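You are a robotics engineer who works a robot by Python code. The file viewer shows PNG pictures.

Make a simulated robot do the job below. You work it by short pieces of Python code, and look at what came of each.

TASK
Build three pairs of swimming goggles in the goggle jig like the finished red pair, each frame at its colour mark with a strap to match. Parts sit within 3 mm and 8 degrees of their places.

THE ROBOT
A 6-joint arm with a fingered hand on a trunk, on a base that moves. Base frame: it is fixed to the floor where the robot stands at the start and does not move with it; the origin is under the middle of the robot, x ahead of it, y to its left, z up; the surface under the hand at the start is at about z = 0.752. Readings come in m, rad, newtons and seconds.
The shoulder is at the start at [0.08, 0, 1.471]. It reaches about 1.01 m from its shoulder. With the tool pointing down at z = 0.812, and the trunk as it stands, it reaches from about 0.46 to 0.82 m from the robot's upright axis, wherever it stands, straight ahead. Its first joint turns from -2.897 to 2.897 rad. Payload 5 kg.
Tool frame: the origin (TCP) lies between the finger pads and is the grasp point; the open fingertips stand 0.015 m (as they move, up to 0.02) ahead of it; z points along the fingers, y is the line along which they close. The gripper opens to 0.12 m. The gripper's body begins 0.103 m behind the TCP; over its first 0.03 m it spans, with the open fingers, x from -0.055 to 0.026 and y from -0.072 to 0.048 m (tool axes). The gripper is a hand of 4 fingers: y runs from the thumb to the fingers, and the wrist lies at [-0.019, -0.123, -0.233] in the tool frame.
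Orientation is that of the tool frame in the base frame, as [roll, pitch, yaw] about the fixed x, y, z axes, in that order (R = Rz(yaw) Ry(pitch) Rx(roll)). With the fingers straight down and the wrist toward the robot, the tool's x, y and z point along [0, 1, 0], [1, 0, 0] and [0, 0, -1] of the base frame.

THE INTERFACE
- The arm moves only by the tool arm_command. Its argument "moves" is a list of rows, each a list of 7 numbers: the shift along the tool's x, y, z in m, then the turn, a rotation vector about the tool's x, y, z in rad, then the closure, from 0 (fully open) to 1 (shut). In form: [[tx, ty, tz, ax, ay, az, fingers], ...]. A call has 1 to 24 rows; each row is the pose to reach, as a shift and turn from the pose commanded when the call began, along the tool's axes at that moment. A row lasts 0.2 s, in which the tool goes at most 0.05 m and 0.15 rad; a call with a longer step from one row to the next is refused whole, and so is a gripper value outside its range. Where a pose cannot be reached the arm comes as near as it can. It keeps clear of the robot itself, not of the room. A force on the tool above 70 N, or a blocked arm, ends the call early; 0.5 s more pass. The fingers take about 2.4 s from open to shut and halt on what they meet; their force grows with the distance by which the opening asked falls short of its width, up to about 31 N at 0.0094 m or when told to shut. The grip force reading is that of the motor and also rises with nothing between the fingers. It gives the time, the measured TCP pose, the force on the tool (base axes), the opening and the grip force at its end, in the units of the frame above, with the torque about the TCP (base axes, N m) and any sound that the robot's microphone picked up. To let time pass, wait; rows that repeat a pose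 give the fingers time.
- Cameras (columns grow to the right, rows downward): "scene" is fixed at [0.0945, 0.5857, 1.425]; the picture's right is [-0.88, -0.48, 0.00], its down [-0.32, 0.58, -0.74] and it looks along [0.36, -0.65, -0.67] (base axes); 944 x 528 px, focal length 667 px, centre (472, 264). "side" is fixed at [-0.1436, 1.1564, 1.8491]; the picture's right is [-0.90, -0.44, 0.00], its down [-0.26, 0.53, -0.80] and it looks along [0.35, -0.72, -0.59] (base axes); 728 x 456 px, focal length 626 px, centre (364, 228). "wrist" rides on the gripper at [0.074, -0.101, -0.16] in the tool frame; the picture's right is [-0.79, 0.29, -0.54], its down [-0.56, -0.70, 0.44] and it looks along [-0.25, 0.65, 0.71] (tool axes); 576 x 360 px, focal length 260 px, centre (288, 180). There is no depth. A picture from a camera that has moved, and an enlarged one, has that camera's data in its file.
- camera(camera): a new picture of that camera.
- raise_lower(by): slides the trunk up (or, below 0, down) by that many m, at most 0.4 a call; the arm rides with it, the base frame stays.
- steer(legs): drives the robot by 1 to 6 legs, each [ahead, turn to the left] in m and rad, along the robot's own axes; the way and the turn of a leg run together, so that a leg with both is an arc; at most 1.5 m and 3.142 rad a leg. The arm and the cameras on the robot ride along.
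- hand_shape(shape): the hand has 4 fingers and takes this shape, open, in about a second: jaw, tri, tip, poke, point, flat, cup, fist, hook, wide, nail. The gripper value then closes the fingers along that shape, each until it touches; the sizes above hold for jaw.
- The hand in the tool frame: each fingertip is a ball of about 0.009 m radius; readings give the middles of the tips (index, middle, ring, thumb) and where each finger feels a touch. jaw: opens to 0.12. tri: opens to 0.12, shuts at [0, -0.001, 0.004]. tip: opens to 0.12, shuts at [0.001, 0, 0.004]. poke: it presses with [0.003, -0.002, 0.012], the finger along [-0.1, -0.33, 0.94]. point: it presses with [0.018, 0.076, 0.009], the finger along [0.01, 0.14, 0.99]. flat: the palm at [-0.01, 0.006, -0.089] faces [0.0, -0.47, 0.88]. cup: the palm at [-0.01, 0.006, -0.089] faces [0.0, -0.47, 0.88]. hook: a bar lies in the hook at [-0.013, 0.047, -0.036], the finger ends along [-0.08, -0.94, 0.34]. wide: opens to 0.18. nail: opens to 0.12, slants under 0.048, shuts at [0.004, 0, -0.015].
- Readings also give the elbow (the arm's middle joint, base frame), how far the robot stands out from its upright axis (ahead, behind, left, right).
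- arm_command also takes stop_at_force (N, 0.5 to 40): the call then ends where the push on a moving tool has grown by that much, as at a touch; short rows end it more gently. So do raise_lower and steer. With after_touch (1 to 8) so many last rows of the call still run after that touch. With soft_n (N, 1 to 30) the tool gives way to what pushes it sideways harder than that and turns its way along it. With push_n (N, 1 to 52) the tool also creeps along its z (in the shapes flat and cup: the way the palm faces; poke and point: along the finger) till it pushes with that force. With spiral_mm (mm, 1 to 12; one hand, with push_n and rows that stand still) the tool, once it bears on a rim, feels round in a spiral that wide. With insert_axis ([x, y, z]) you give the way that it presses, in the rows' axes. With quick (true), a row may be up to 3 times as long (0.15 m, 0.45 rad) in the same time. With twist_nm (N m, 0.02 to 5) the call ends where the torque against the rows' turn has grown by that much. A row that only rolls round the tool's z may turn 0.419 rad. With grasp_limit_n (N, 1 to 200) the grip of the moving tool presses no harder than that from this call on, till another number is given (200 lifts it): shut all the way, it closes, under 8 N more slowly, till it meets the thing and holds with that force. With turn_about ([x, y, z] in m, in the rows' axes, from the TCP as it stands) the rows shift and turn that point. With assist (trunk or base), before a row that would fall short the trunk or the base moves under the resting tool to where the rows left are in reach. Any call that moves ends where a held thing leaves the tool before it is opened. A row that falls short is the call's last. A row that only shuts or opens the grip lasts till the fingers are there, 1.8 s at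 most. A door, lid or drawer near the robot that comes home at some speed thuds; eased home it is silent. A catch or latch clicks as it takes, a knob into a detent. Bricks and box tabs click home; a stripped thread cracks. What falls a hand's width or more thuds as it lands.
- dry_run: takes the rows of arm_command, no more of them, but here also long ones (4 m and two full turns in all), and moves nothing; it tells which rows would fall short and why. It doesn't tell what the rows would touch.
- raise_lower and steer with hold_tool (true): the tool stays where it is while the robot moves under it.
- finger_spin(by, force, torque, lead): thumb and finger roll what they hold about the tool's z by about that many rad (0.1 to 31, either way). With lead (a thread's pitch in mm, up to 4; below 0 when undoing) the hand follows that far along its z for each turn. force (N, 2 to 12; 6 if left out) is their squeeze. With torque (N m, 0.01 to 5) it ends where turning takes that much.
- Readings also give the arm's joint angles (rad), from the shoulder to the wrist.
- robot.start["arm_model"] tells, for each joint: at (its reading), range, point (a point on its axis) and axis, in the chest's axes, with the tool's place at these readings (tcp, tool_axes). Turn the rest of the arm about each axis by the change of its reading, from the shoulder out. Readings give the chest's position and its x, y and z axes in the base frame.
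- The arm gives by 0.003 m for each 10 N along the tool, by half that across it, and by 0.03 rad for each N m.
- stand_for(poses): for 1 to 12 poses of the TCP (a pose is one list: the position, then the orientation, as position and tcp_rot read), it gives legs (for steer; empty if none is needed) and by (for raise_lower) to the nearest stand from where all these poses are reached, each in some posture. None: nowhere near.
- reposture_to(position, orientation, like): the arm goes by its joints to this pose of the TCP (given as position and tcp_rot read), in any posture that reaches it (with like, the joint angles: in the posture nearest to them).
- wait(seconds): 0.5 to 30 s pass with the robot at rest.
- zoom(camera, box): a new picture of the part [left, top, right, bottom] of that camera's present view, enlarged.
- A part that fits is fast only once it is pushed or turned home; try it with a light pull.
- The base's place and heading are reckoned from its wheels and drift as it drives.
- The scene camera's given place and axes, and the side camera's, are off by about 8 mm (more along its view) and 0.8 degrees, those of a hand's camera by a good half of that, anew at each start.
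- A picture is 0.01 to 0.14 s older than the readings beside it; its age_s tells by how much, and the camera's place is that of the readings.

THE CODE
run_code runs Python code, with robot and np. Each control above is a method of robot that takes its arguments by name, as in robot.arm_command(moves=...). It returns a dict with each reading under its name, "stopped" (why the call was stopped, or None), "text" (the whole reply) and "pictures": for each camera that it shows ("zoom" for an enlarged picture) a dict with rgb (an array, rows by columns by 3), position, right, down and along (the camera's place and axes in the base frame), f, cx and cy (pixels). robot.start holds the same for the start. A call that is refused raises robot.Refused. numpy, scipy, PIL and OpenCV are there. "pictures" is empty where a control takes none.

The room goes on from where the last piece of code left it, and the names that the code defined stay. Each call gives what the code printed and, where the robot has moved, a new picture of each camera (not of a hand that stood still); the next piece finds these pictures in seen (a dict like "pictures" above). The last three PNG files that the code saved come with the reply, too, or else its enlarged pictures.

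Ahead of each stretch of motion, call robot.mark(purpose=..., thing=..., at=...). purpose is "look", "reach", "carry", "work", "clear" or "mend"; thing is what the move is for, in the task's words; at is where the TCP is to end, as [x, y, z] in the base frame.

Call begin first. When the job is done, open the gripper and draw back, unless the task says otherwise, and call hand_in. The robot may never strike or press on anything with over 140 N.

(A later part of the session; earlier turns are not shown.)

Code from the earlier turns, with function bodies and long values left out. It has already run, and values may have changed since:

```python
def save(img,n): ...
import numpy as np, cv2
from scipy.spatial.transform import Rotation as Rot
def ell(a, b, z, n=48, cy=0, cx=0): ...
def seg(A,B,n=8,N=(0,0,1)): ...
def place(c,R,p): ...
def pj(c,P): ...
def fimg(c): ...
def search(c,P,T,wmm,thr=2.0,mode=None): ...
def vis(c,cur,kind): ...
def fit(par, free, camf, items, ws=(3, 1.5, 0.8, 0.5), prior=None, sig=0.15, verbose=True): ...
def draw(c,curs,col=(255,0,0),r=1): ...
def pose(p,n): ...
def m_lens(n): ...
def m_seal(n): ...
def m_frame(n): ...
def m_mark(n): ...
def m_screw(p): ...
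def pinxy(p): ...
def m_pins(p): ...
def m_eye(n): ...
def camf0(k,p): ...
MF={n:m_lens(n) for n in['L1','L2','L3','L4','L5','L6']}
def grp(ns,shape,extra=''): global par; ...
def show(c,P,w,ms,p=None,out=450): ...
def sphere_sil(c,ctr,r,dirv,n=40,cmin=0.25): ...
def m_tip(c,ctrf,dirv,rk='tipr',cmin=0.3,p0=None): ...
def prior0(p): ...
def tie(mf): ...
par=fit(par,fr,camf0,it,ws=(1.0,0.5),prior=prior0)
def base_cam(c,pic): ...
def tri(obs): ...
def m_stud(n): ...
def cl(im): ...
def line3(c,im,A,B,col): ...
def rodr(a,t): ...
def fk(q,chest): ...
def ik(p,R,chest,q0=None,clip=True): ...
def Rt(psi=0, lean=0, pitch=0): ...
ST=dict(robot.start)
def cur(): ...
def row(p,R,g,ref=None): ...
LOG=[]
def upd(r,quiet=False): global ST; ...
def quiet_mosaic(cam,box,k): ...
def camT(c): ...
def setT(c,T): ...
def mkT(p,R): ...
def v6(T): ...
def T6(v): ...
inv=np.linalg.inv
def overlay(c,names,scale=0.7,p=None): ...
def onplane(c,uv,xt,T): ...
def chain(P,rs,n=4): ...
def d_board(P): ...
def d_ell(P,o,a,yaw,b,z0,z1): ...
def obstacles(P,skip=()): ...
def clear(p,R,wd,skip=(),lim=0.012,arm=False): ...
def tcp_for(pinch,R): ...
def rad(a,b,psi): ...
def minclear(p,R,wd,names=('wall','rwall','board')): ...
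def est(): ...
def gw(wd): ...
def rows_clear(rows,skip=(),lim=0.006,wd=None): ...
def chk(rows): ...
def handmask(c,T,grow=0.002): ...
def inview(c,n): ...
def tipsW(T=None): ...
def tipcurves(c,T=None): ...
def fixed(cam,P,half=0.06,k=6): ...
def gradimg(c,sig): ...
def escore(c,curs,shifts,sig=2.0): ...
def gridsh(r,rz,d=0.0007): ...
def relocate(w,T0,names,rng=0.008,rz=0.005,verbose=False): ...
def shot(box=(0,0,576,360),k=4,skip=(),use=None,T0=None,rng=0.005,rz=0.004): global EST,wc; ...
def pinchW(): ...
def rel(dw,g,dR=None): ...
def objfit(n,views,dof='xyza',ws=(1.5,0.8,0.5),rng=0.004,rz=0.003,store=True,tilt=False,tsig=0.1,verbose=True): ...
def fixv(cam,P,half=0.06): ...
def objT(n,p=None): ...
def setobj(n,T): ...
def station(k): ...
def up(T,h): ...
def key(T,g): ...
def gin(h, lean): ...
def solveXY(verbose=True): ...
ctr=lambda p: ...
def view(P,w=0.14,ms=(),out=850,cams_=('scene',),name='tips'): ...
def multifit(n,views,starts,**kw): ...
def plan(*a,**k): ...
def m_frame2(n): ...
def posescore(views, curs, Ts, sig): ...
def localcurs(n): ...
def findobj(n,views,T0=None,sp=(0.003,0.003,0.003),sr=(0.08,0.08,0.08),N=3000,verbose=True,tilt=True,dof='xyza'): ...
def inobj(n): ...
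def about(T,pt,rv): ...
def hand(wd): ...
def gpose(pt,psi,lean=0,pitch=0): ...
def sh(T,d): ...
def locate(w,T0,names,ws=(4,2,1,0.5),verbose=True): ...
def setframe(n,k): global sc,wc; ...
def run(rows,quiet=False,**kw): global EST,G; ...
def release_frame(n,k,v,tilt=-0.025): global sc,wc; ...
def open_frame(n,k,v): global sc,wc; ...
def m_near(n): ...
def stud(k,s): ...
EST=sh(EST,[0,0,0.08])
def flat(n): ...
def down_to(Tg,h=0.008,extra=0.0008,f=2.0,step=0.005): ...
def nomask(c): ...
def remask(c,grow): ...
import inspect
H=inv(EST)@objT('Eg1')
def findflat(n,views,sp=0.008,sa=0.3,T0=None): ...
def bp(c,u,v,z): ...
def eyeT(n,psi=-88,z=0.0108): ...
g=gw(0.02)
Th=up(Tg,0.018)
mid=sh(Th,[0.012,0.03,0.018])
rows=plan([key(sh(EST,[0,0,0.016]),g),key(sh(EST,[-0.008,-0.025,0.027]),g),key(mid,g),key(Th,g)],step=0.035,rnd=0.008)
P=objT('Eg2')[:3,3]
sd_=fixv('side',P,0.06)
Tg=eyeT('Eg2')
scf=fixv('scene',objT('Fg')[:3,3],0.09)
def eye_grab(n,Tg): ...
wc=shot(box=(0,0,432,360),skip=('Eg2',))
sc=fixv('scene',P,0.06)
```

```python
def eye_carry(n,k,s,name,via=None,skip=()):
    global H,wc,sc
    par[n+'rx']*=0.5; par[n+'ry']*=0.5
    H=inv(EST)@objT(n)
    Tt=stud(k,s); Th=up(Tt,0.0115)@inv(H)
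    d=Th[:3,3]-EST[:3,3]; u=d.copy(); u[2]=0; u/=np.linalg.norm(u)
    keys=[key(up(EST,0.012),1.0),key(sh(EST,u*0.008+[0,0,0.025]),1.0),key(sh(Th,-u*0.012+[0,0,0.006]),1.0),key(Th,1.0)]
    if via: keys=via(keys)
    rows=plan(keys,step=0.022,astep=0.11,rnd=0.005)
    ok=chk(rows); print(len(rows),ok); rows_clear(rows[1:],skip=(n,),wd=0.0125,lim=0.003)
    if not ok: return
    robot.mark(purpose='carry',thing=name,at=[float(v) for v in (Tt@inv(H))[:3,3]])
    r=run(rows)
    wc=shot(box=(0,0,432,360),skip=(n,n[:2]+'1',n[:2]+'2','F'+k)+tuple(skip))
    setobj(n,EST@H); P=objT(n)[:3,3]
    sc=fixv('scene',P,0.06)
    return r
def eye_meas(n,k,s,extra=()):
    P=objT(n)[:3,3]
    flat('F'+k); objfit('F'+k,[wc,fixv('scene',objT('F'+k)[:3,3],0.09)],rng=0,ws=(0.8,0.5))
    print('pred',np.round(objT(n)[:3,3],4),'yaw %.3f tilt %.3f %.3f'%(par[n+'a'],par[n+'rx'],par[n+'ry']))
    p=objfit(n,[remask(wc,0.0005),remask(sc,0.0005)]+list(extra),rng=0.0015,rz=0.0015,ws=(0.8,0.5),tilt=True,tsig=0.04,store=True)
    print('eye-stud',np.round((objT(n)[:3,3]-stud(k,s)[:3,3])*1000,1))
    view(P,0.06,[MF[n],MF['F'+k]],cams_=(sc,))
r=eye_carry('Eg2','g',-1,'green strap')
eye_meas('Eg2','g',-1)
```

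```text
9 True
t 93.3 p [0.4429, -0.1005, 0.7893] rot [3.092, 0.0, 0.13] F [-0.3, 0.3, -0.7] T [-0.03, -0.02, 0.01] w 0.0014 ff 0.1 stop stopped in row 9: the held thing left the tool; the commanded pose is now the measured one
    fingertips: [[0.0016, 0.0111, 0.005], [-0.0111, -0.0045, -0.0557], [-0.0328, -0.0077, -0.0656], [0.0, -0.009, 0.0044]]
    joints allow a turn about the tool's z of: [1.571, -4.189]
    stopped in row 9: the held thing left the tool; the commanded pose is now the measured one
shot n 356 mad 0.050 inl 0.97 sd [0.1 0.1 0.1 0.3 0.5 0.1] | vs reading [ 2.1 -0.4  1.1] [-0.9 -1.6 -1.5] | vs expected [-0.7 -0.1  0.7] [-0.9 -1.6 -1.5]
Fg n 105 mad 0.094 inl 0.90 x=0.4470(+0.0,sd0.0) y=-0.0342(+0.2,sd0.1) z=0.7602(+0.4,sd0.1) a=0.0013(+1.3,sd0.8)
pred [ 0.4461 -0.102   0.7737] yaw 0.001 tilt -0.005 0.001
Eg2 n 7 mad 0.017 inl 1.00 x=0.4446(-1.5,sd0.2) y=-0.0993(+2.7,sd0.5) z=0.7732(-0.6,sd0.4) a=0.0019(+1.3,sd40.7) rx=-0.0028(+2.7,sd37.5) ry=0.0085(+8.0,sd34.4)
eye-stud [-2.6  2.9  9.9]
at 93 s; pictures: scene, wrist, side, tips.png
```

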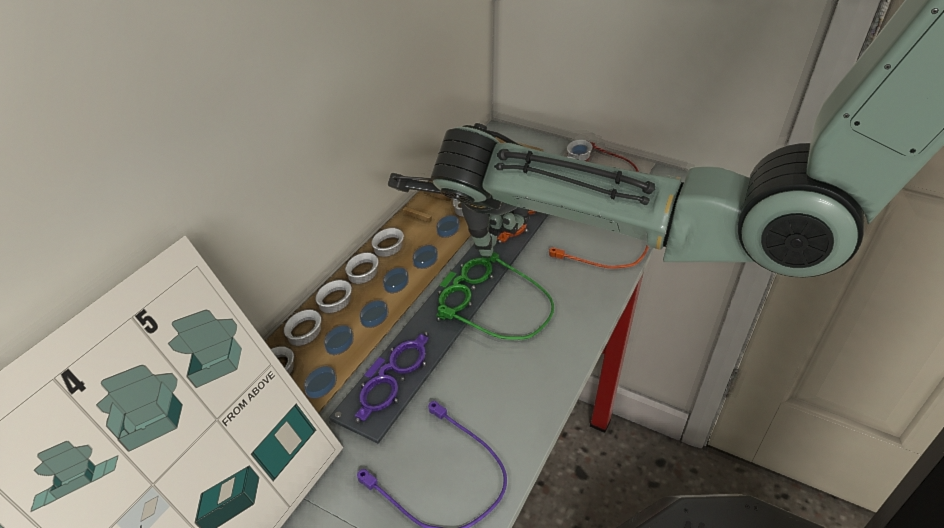

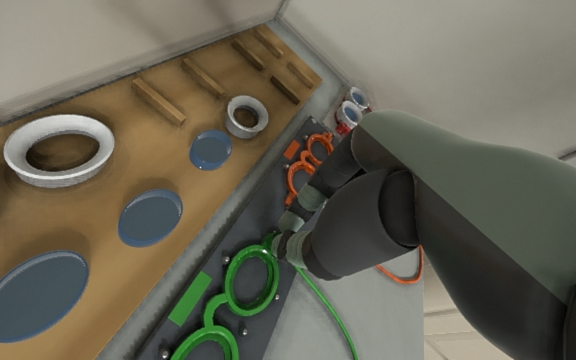

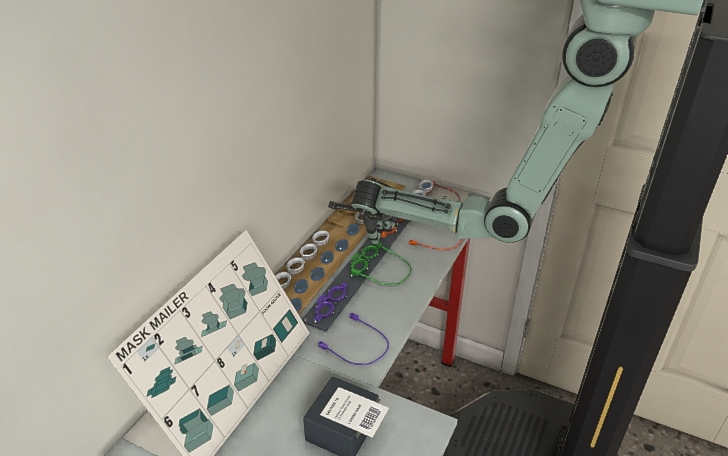

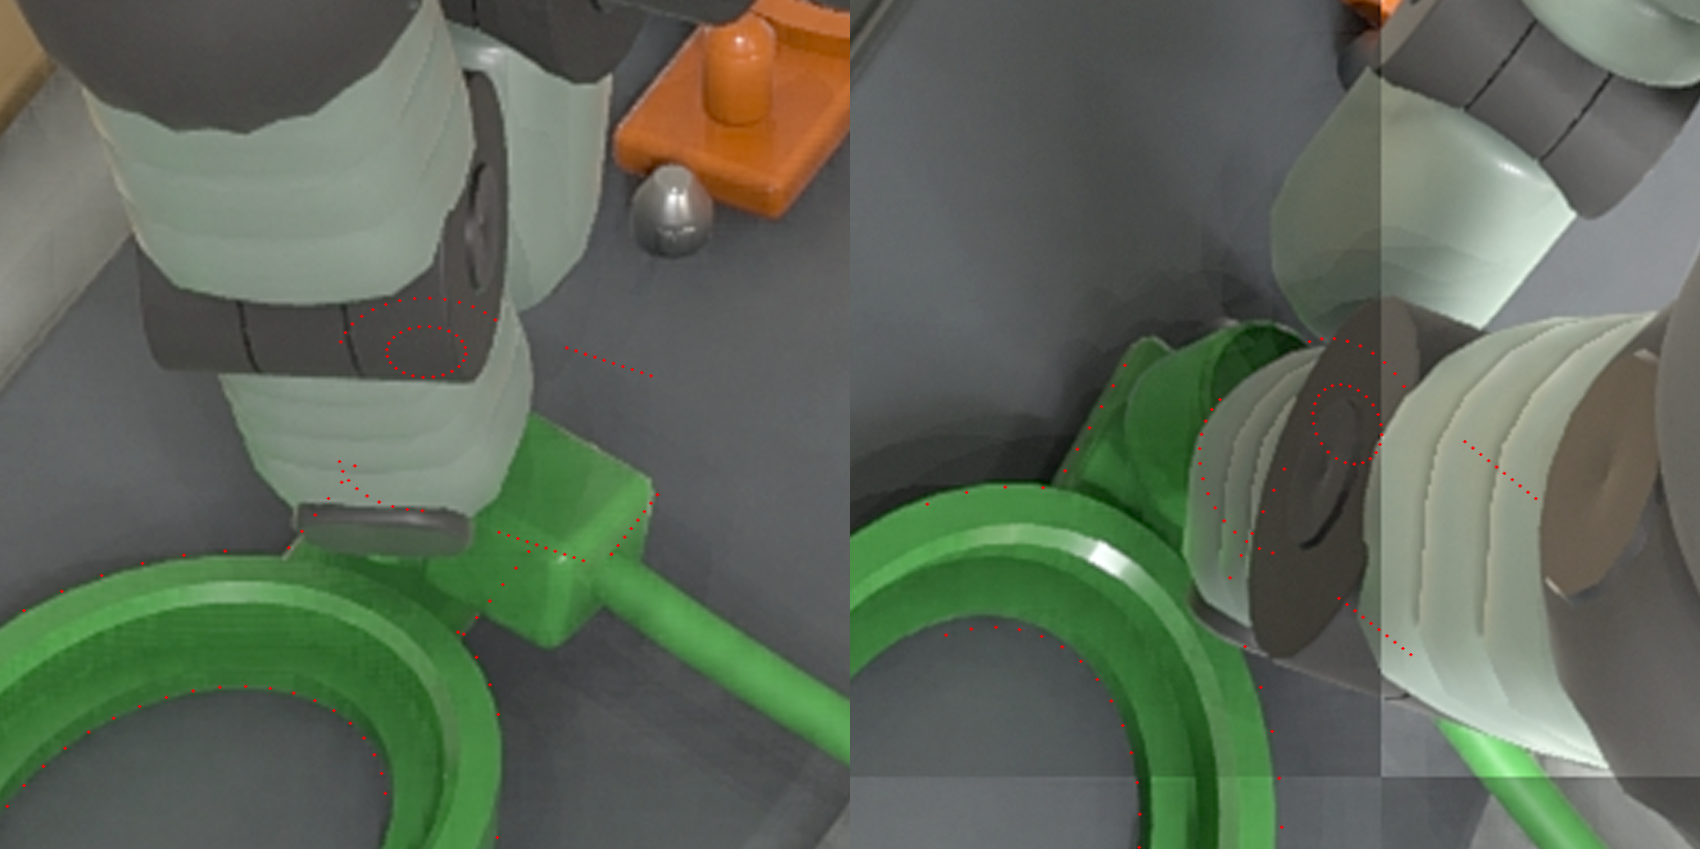

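```python
par['Fgz']=0.7596
T0=up(stud('g',-1),0.003)
sd_=fixv('side',T0[:3,3],0.05)
p=findobj('Eg2',[remask(wc,0.0003),remask(sc,0.0003),remask(sd_,0.0003)],T0,sp=(0.0015,0.0015,0.003),sr=(0.15,0.2,0.2))
print('eye-stud',np.round((objT('Eg2')[:3,3]-stud('g',-1)[:3,3])*1000,1))
view(T0[:3,3],0.05,[MF['Eg2']],cams_=(sc,sd_),out=650)
```

```text
Eg2 n 61 mad 0.071 inl 0.90 pos [ 0.4483 -0.1023  0.7644] yaw -0.068 tilt 0.077 -0.152 | moved [ 1.2 -0.1 -1.2] sd [ 0.1  0.3  0.1 24.3 39.3 18.1]
eye-stud [ 1.2 -0.1  1.8]
at 93 s; pictures: tips.png
```

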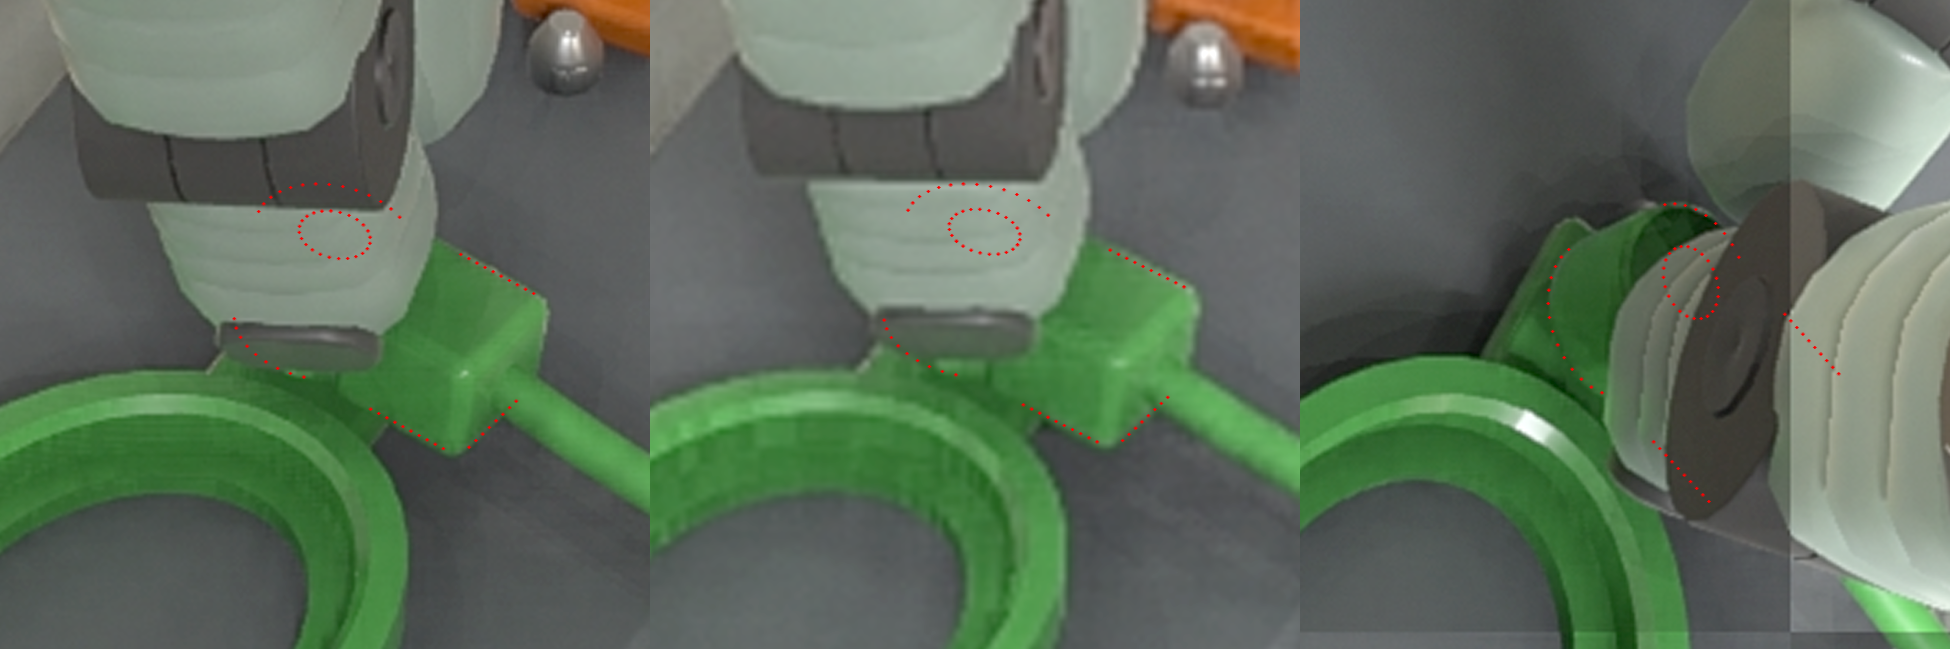

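```python
for s_ in LOG[-22:]:
    if 'touch' in s_ and s_['t']>70 and s_['t']<78: print(s_['t'],s_['position'],s_['tcp_rot'],s_['contact_force'],s_['touch'])
S=stud('g',-1); Tg=S@gpose([0.0002,-0.0003,0.0125],-88); Tg=about(Tg,S[:3,3]+[0,0,0.012],-0.025*Tg[:3,0])
print(v6(Tg),v6(EST), clear(Tg[:3,3],Tg[:3,:3],0.02,skip=('Eg2','Fg')))
g=gw(0.02); G=1.0
robot.mark(purpose='mend',thing='green strap',at=[float(v) for v in Tg[:3,3]])
p0,R0=est()
rows=[row(*key(up(Tg,0.0125),g),est())]
r=run(rows)
r=down_to(Tg,h=0.007,extra=0.0,f=2.5)
r=run([rel([0,0,0],gw(0.016)),rel([0,0,0],1.0)],grasp_limit_n=8)
wc=shot(box=(0,0,432,360),skip=('Eg1','Eg2','Fg'))
sc=fixv('scene',S[:3,3],0.06); sd_=fixv('side',S[:3,3],0.05)
p=findobj('Eg2',[remask(wc,0.0003),remask(sc,0.0003),remask(sd_,0.0003)],sp=(0.001,0.001,0.001),sr=(0.06,0.08,0.08))
flat('Fg'); objfit('Fg',[wc,fixv('scene',objT('Fg')[:3,3],0.09)],rng=0,ws=(0.8,0.5),dof='xya')
print('eye-stud',np.round((objT('Eg2')[:3,3]-stud('g',-1)[:3,3])*1000,1)); inobj('Fg')
view(S[:3,3]+[0,0,0.004],0.05,[MF['Eg2']],cams_=(sc,sd_),out=650)
```

```text
74.6 [0.377, -0.0037, 0.7639] [3.14, 0.001, 0.07] [-0.5, -0.3, 0.8] [[0.0051, 0.0208, 0.0162], None, None, None]
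76.1 [0.3776, -0.0028, 0.7654] [3.121, 0.001, 0.07] [-0.7, 1.1, 1.0] [[0.0023, 0.0064, 0.006], None, None, [0.0021, -0.0078, 0.0044]]
77.4 [0.3775, -0.0032, 0.7779] [3.121, -0.001, 0.07] [0.0, 1.1, 0.2] [[0.0021, 0.0065, 0.0063], None, None, [0.003, -0.0075, 0.0061]]
[ 4.46822998e-01 -1.02386120e-01  7.79106263e-01  3.11608567e+00
  5.64349811e-02  7.05474007e-04] [ 0.4449725  -0.1009027   0.7903934   3.08476392  0.19836482  0.00727073] pins/idx:3.8 surf/nail:4.4
t 94.0 p [0.4445, -0.1023, 0.7891] rot [3.115, 0.002, 0.041] F [-0.1, -0.4, 0.3] T [0.0, 0.01, 0.0] w 0.0172 ff 0.1 stop None
    fingertips: [[0.0014, 0.018, 0.0049], [-0.0111, -0.0045, -0.0557], [-0.0328, -0.0077, -0.0656], [0.0001, -0.0198, 0.0036]]
    joints allow a turn about the tool's z of: [1.571, -4.363]
t 95.2 p [0.4446, -0.103, 0.7776] rot [3.115, 0.002, 0.042] F [-0.3, 0.0, -0.5] T [-0.02, 0.0, 0.01] w 0.0183 ff 0.1 stop None
    fingertips: [[0.0009, 0.0189, 0.0054], [-0.0111, -0.0045, -0.0557], [-0.0328, -0.0077, -0.0656], [0.0001, -0.0198, 0.0036]]
    joints allow a turn about the tool's z of: [1.571, -3.84]
t 96.7 p [0.4446, -0.1026, 0.7773] rot [3.115, 0.002, 0.042] F [0.2, 0.0, -0.3] T [-0.01, -0.04, 0.0] w 0.0089 ff 7.8 stop None
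    mean force: [0.06, 0.19, 0.01]
    fingertips: [[0.0026, 0.0132, 0.005], [-0.0115, -0.0044, -0.0612], [-0.0332, -0.0078, -0.0712], [-0.0005, -0.0142, 0.0033]]
    touch: [[0.0018, 0.0063, 0.0045], -, -, [0.0004, -0.0059, 0.0035]]
    joints allow a turn about the tool's z of: [1.571, -3.84]
shot n 346 mad 0.045 inl 0.96 sd [0.1 0.1 0.1 0.3 0.5 0.1] | vs reading [2.  0.5 1.7] [ 1.  -1.7 -0.5] | vs expected [-0.3  0.2 -0.1] [-0.7  0.3  5.3]
Eg2 n 40 mad 0.067 inl 0.95 pos [ 0.4494 -0.1051  0.7615] yaw -0.125 tilt 0.107 -0.081 | moved [ 1.  -2.9 -2.9] sd [ 0.1  0.3  0.1 18.9 38.6 15.5]
Fg n 92 mad 0.088 inl 0.93 x=0.4473(+0.2,sd0.0) y=-0.0347(-0.5,sd0.0) a=0.0012(-0.1,sd0.7)
eye-stud [ 2.  -2.4 -1.1]
 tips in Fg [[2.4, -80.6, 14.7], [-1.9, -53.3, 15.7]] touch [  1.3 -73.8  15.1] touch [ -0.6 -61.6  15.8]
at 97 s; pictures: scene, wrist, side, tips.png
```

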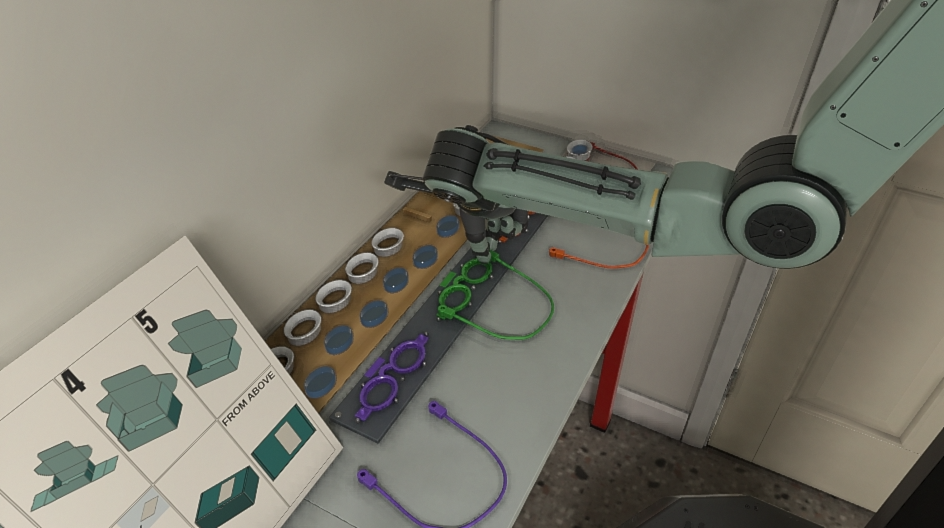

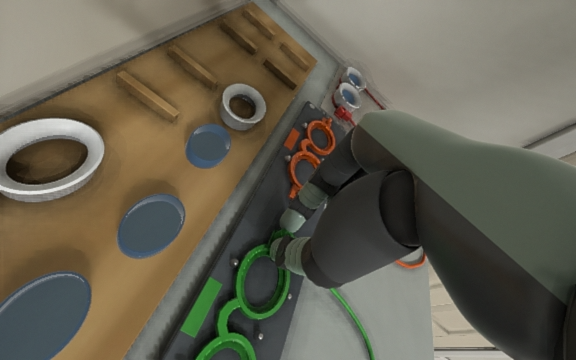

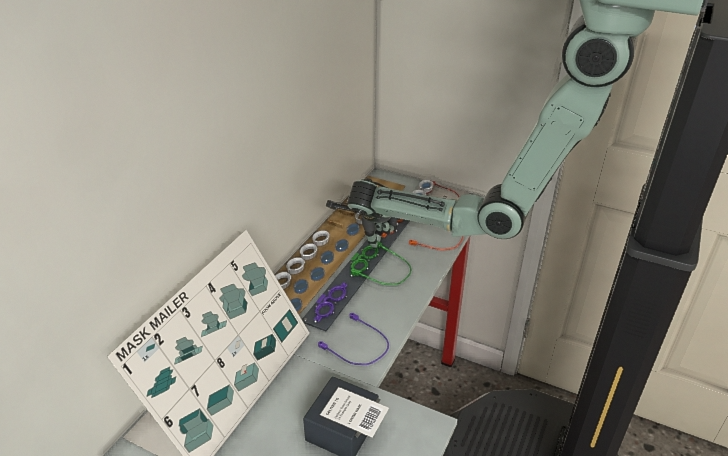

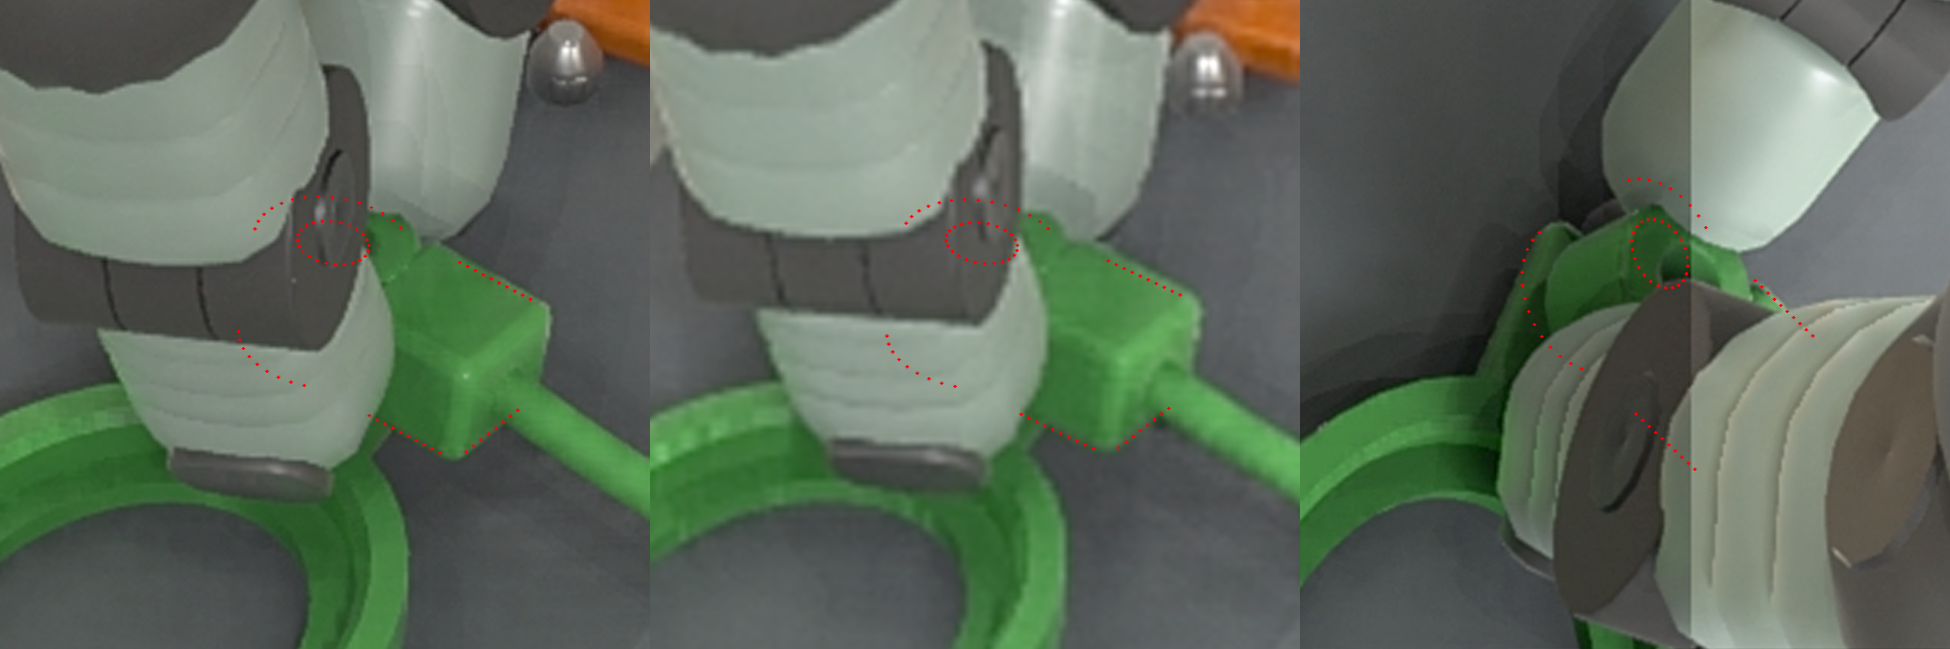

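```python
S=stud('g',-1)
def press(rows,f=12,lim=20):
    p0=np.array(ST['position'])
    r=run(rows,push_n=f,grasp_limit_n=lim)
    print('went',np.round((np.array(ST['position'])-p0)*1000,1),'HEARD' ,r.get('heard'))
    return r
T1=about(EST,S[:3,3],[0,0,0.03]); T2=about(EST,S[:3,3],[0,0,0.06])
robot.mark(purpose='work',thing='green strap',at=[float(v) for v in T2[:3,3]-[0,0,0.002]])
rows=[row(*key(T1,1.0),est())]+[row(*key(T2,1.0),est())]*5
r=press(rows,12,18)
def eye_check(n,k,s):
    global wc,sc,sd_
    wc=shot(box=(0,0,432,360),skip=(n[:2]+'1',n[:2]+'2','F'+k))
    S=stud(k,s); sc=fixv('scene',S[:3,3],0.06); sd_=fixv('side',S[:3,3],0.05)
    flat('F'+k); objfit('F'+k,[wc,fixv('scene',objT('F'+k)[:3,3],0.09)],rng=0,ws=(0.8,0.5),dof='xya')
    setobj(n,stud(k,s))
    objfit(n,[remask(wc,-0.0005),remask(sc,0.0),remask(sd_,0.0)],rng=0,ws=(1.0,0.6),tilt=True,tsig=0.04)
    print('eye-stud',np.round((objT(n)[:3,3]-stud(k,s)[:3,3])*1000,1),'yaw rel %.3f'%(par[n+'a']-par['F'+k+'a']))
    view(S[:3,3]+[0,0,0.004],0.05,[MF[n]],cams_=(sc,sd_),out=650)
eye_check('Eg2','g',-1)
```

```text
t 98.0 p [0.4458, -0.1021, 0.7756] rot [3.112, -0.005, 0.093] F [-2.0, 2.3, 12.3] T [0.07, 0.01, -0.04] w 0.0088 ff 18.1 stop None
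    mean force: [-1.74, 1.83, 11.44]
    fingertips: [[0.0035, 0.0123, 0.0043], [-0.0107, -0.0029, -0.0687], [-0.0331, -0.005, -0.0784], [-0.0001, -0.0125, 0.0036]]
    touch: [[0.0006, 0.0064, 0.0064], -, -, [-0.0015, -0.0085, 0.0055]]
    joints allow a turn about the tool's z of: [1.396, -3.665]
    heard: snap
went [ 1.2  0.5 -1.7] HEARD snap
shot n 337 mad 0.049 inl 0.98 sd [0.1 0.1 0.1 0.3 0.5 0.1] | vs reading [1.9 0.2 0.9] [ 2.6 -1.1 -1.7] | vs expected [-0.  -0.2 -0.8] [ 2.6 -1.1 -1.7]
Fg n 90 mad 0.105 inl 0.94 x=0.4471(-0.2,sd0.0) y=-0.0347(-0.0,sd0.1) a=0.0055(+4.3,sd0.8)
Eg2 n 39 mad 0.070 inl 0.95 x=0.4473(-0.2,sd0.1) y=-0.1033(-0.6,sd0.3) z=0.7626(-0.0,sd0.2) a=-0.1340(-139.6,sd19.0) rx=-0.0040(-4.0,sd30.4) ry=0.0216(+21.6,sd16.2)
eye-stud [-0.2 -0.6 -0. ] yaw rel -0.140
at 98 s; pictures: scene, wrist, side, tips.png
```

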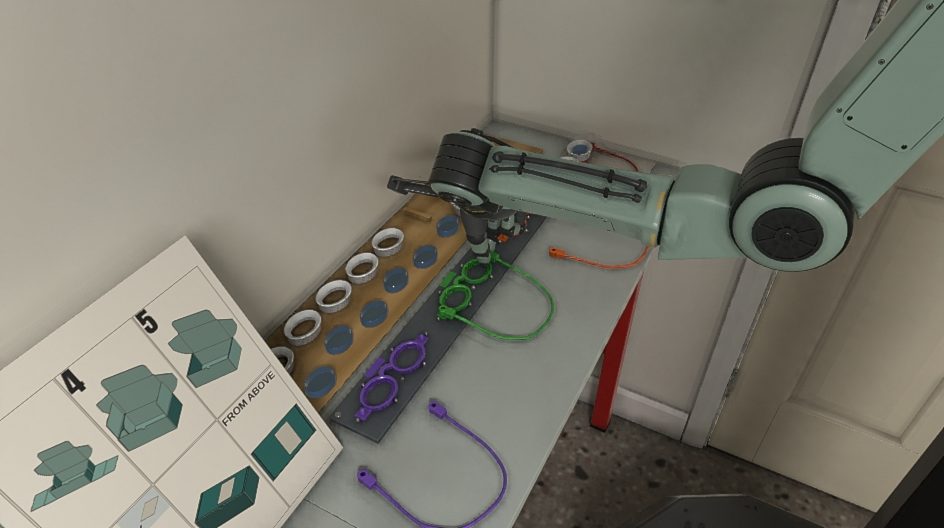

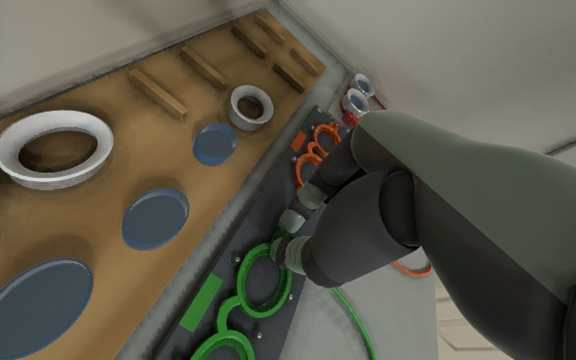

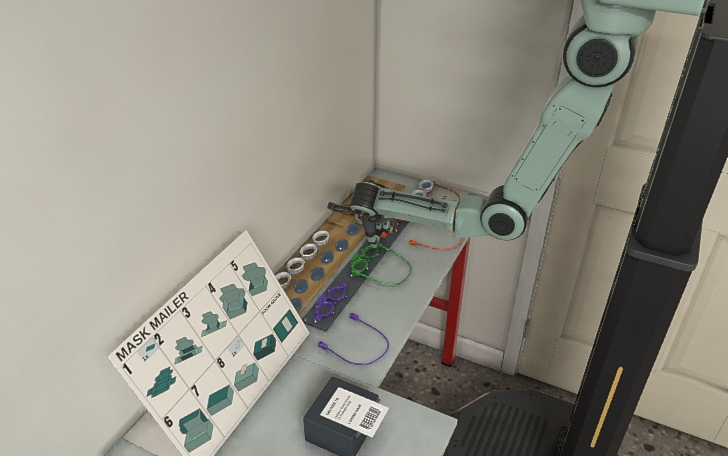

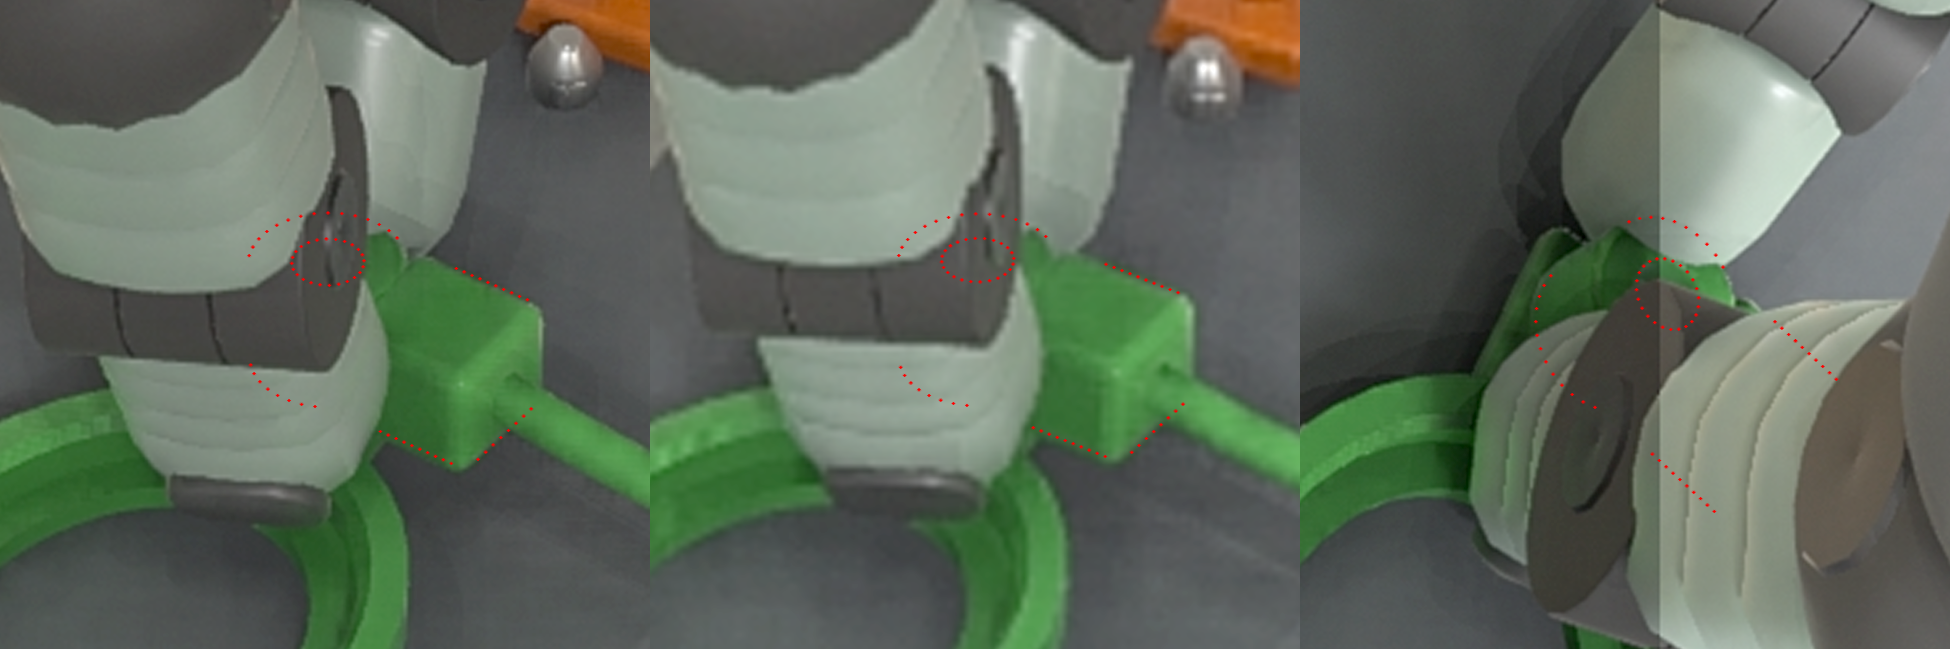

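```python
S=stud('g',-1)
for dof in ('a','xya'):
    setobj('Eg2',S); par['Eg2a']=-0.1
    objfit('Eg2',[remask(sc,0.0),remask(sd_,0.0)],rng=0,ws=(0.8,0.5),dof=dof)
sc1=fixv('scene',stud('g',1)[:3,3],0.05); sd1=fixv('side',stud('g',1)[:3,3],0.05)
for dof in ('a','xya'):
    setobj('Eg1',stud('g',1))
    objfit('Eg1',[sc1,sd1],rng=0,ws=(0.8,0.5),dof=dof)
setobj('Eg2',S); setobj('Eg1',stud('g',1))
ims=[show(sc,S[:3,3]+[-0.01,0,0.004],0.045,[MF['Eg2']],out=800)[:799],show(sc1,stud('g',1)[:3,3]+[-0.01,0,0.004],0.045,[MF['Eg1']],out=800)[:799]]
save(np.hstack(ims),'e2')
Ps=np.array([0.433,-0.41,0.76])
c=fixed('side',Ps,0.12); save(show(c,Ps,0.22,[],out=1000),'samp')
```

```text
Eg2 n 31 mad 0.115 inl 0.71 a=-0.1179(-17.9,sd5.6)
Eg2 n 36 mad 0.138 inl 0.67 x=0.4475(+0.0,sd0.1) y=-0.1033(-0.5,sd0.3) a=-0.1289(-28.9,sd24.3)
Eg1 n 70 mad 0.170 inl 0.74 a=-0.0216(-27.2,sd4.3)
Eg1 n 94 mad 0.099 inl 0.86 x=0.4466(-0.1,sd0.0) y=0.0327(-0.5,sd0.0) a=-0.0535(-59.0,sd5.5)
at 98 s; pictures: e2.png, samp.png
```

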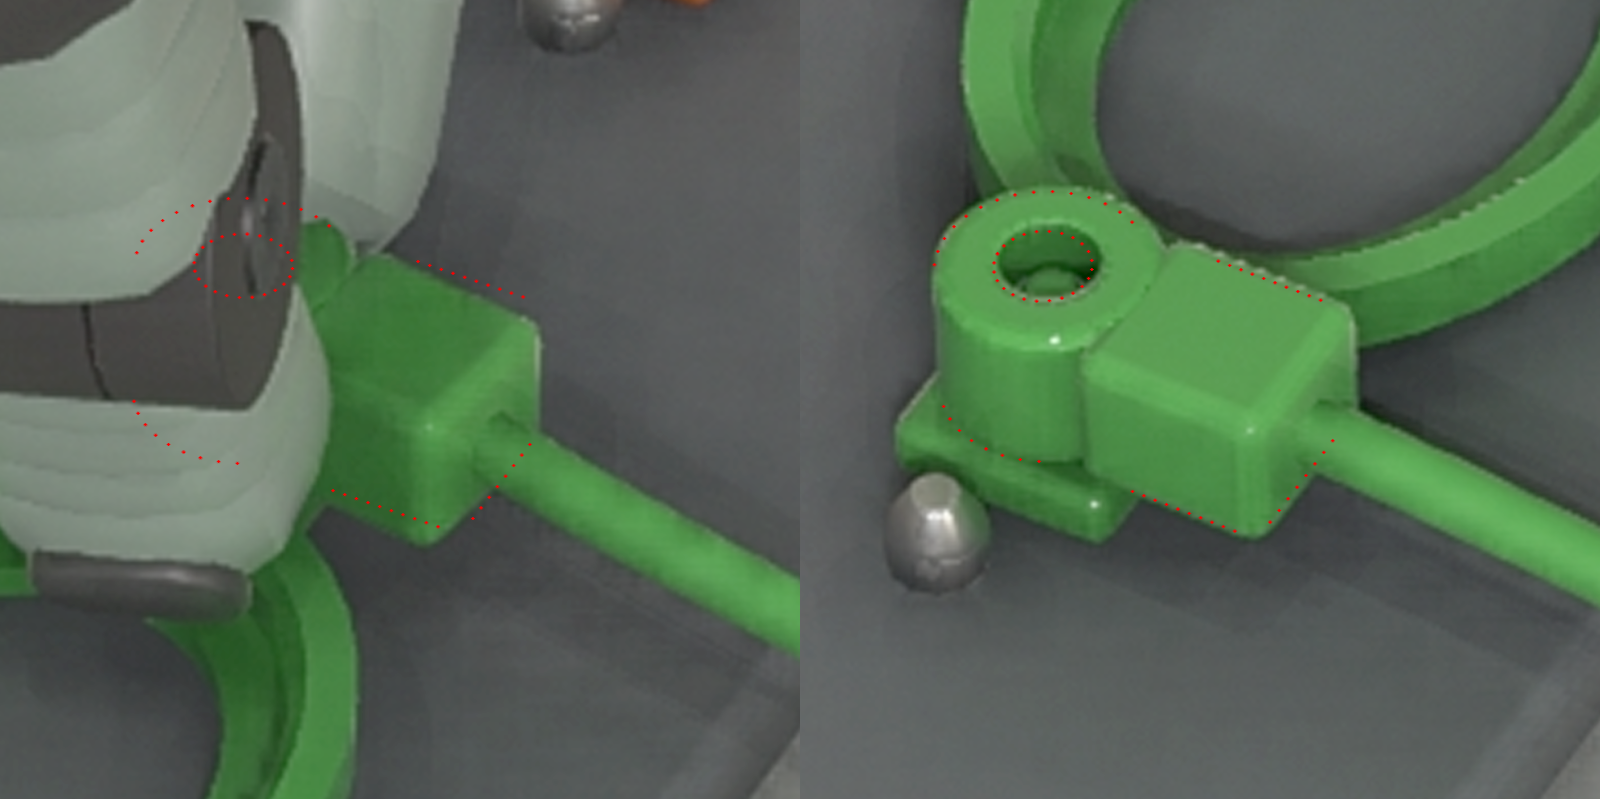

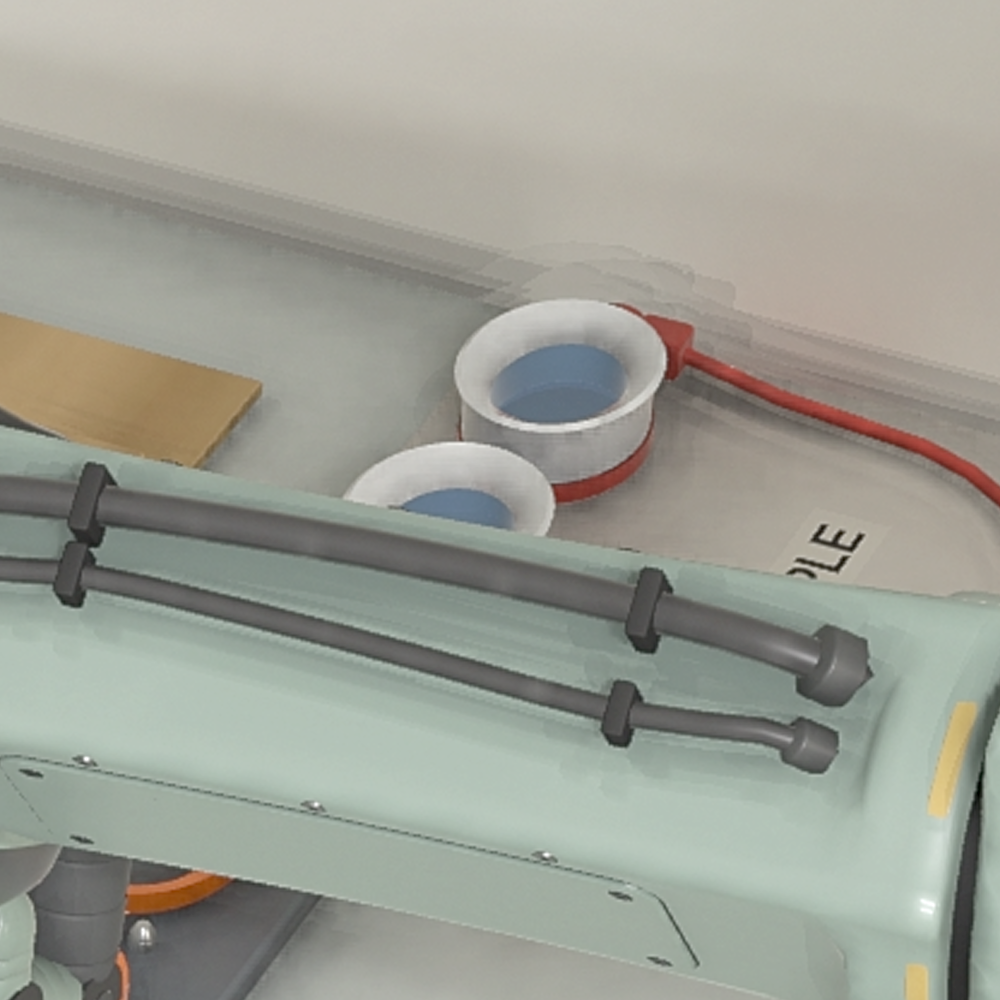

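```python
S=stud('g',-1)
robot.mark(purpose='work',thing='green strap',at=[float(v) for v in EST[:3,3]+[0,0,0.001]])
rows=[row(*key(up(about(EST,S[:3,3],[0,0,a]),h),1.0),est()) for a,h in((0.04,0.003),(0.09,0.005),(0.14,0.006))]
E0=EST.copy(); pr0=np.array(ST['position'])
r=run(rows,twist_nm=0.15)
EST=mkT(E0[:3,3]+np.array(ST['position'])-pr0,EST[:3,:3])
eye_check('Eg2','g',-1)
setobj('Eg2',stud('g',-1)); par['Eg2a']=-0.06
objfit('Eg2',[remask(sc,0.0),remask(sd_,0.0)],rng=0,ws=(1.2,0.8,0.5),dof='a')
```

```text
t 98.9 p [0.4443, -0.1017, 0.7751] rot [3.116, -0.002, 0.233] F [1.5, 1.3, -0.3] T [0.08, 0.01, -0.11] w 0.0083 ff 18.4 stop None
    fingertips: [[0.0035, 0.0123, 0.0043], [-0.0107, -0.0029, -0.0687], [-0.0331, -0.005, -0.0784], [0.0035, -0.0129, 0.004]]
    touch: [[0.0023, 0.0057, 0.0045], -, -, [-0.0007, -0.0111, 0.0095]]
    joints allow a turn about the tool's z of: [1.745, -3.665]
shot n 322 mad 0.038 inl 1.00 sd [0.1 0.1 0.1 0.3 0.6 0.1] | vs reading [ 2.3 -0.4  2.2] [-0.2 -1.5 -1.8] | vs expected [ 0.3 -0.6  1.3] [ 0.3  3.  -0. ]
Fg n 85 mad 0.126 inl 0.86 x=0.4470(-0.0,sd0.0) y=-0.0349(-0.1,sd0.0) a=0.0082(+2.7,sd0.9)
Eg2 n 32 mad 0.028 inl 1.00 x=0.4476(+0.0,sd0.1) y=-0.1031(-0.2,sd0.3) z=0.7626(-0.0,sd0.2) a=-0.1268(-135.1,sd16.9) rx=-0.0020(-2.0,sd31.4) ry=0.0438(+43.8,sd16.0)
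eye-stud [ 0.  -0.2 -0. ] yaw rel -0.135
Eg2 n 33 mad 0.146 inl 0.64 a=-0.1058(-45.8,sd5.1)
at 99 s; pictures: scene, wrist, side, tips.png
```

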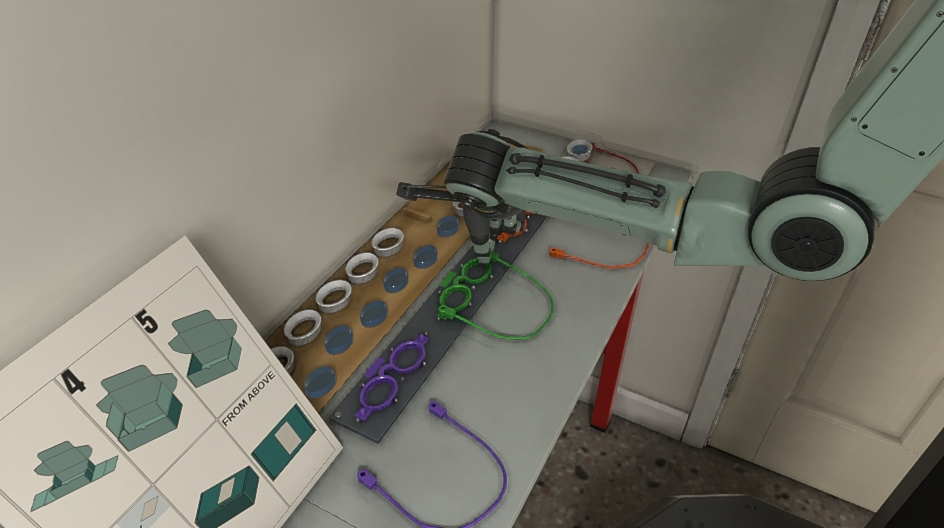

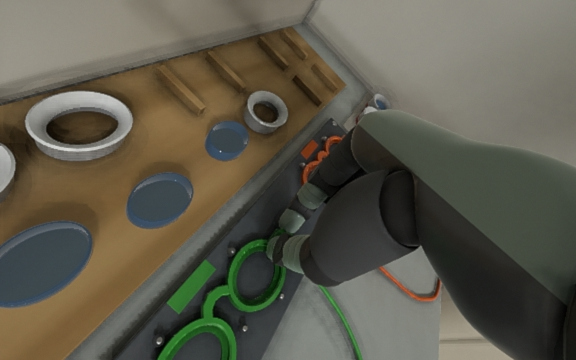

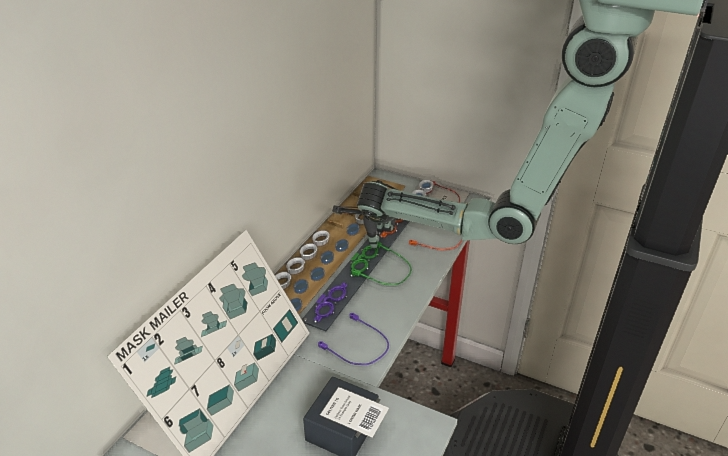

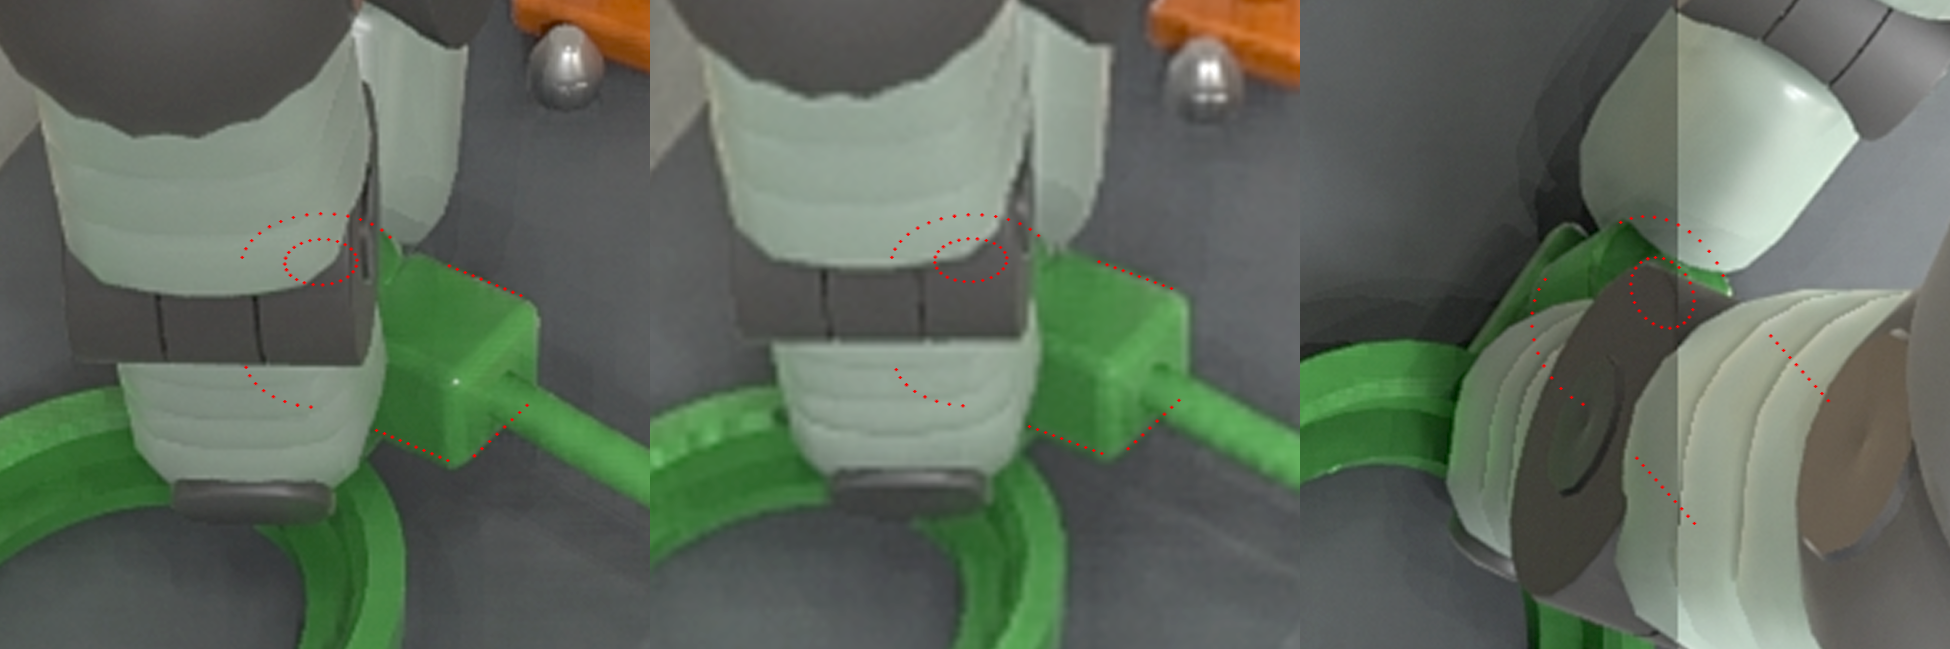

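```python
P1=stud('g',1)[:3,3]+[-0.01,0,0.004]
sc1b=fixv('scene',stud('g',1)[:3,3],0.05)
ims=[show(c,P1,0.045,[],out=640)[:639] for c in (scf,sc1,sc1b)]
save(np.hstack(ims),'e2')
for c in (scf,sc1,sc1b):
    setobj('Eg1',stud('g',1)); objfit('Eg1',[c],rng=0,ws=(0.8,0.5,0.35),dof='xya')
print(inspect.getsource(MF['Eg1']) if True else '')
```

```text
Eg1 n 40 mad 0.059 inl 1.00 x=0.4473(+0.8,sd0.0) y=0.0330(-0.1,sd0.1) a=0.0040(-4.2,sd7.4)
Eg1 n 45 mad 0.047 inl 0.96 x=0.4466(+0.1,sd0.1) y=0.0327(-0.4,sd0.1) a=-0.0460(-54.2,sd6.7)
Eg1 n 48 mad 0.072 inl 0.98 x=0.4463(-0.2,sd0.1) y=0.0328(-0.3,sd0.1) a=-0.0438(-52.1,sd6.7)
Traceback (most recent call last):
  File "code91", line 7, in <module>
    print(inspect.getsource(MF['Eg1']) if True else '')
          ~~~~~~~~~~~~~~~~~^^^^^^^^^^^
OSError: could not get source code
at 99 s; pictures: e2.png
```

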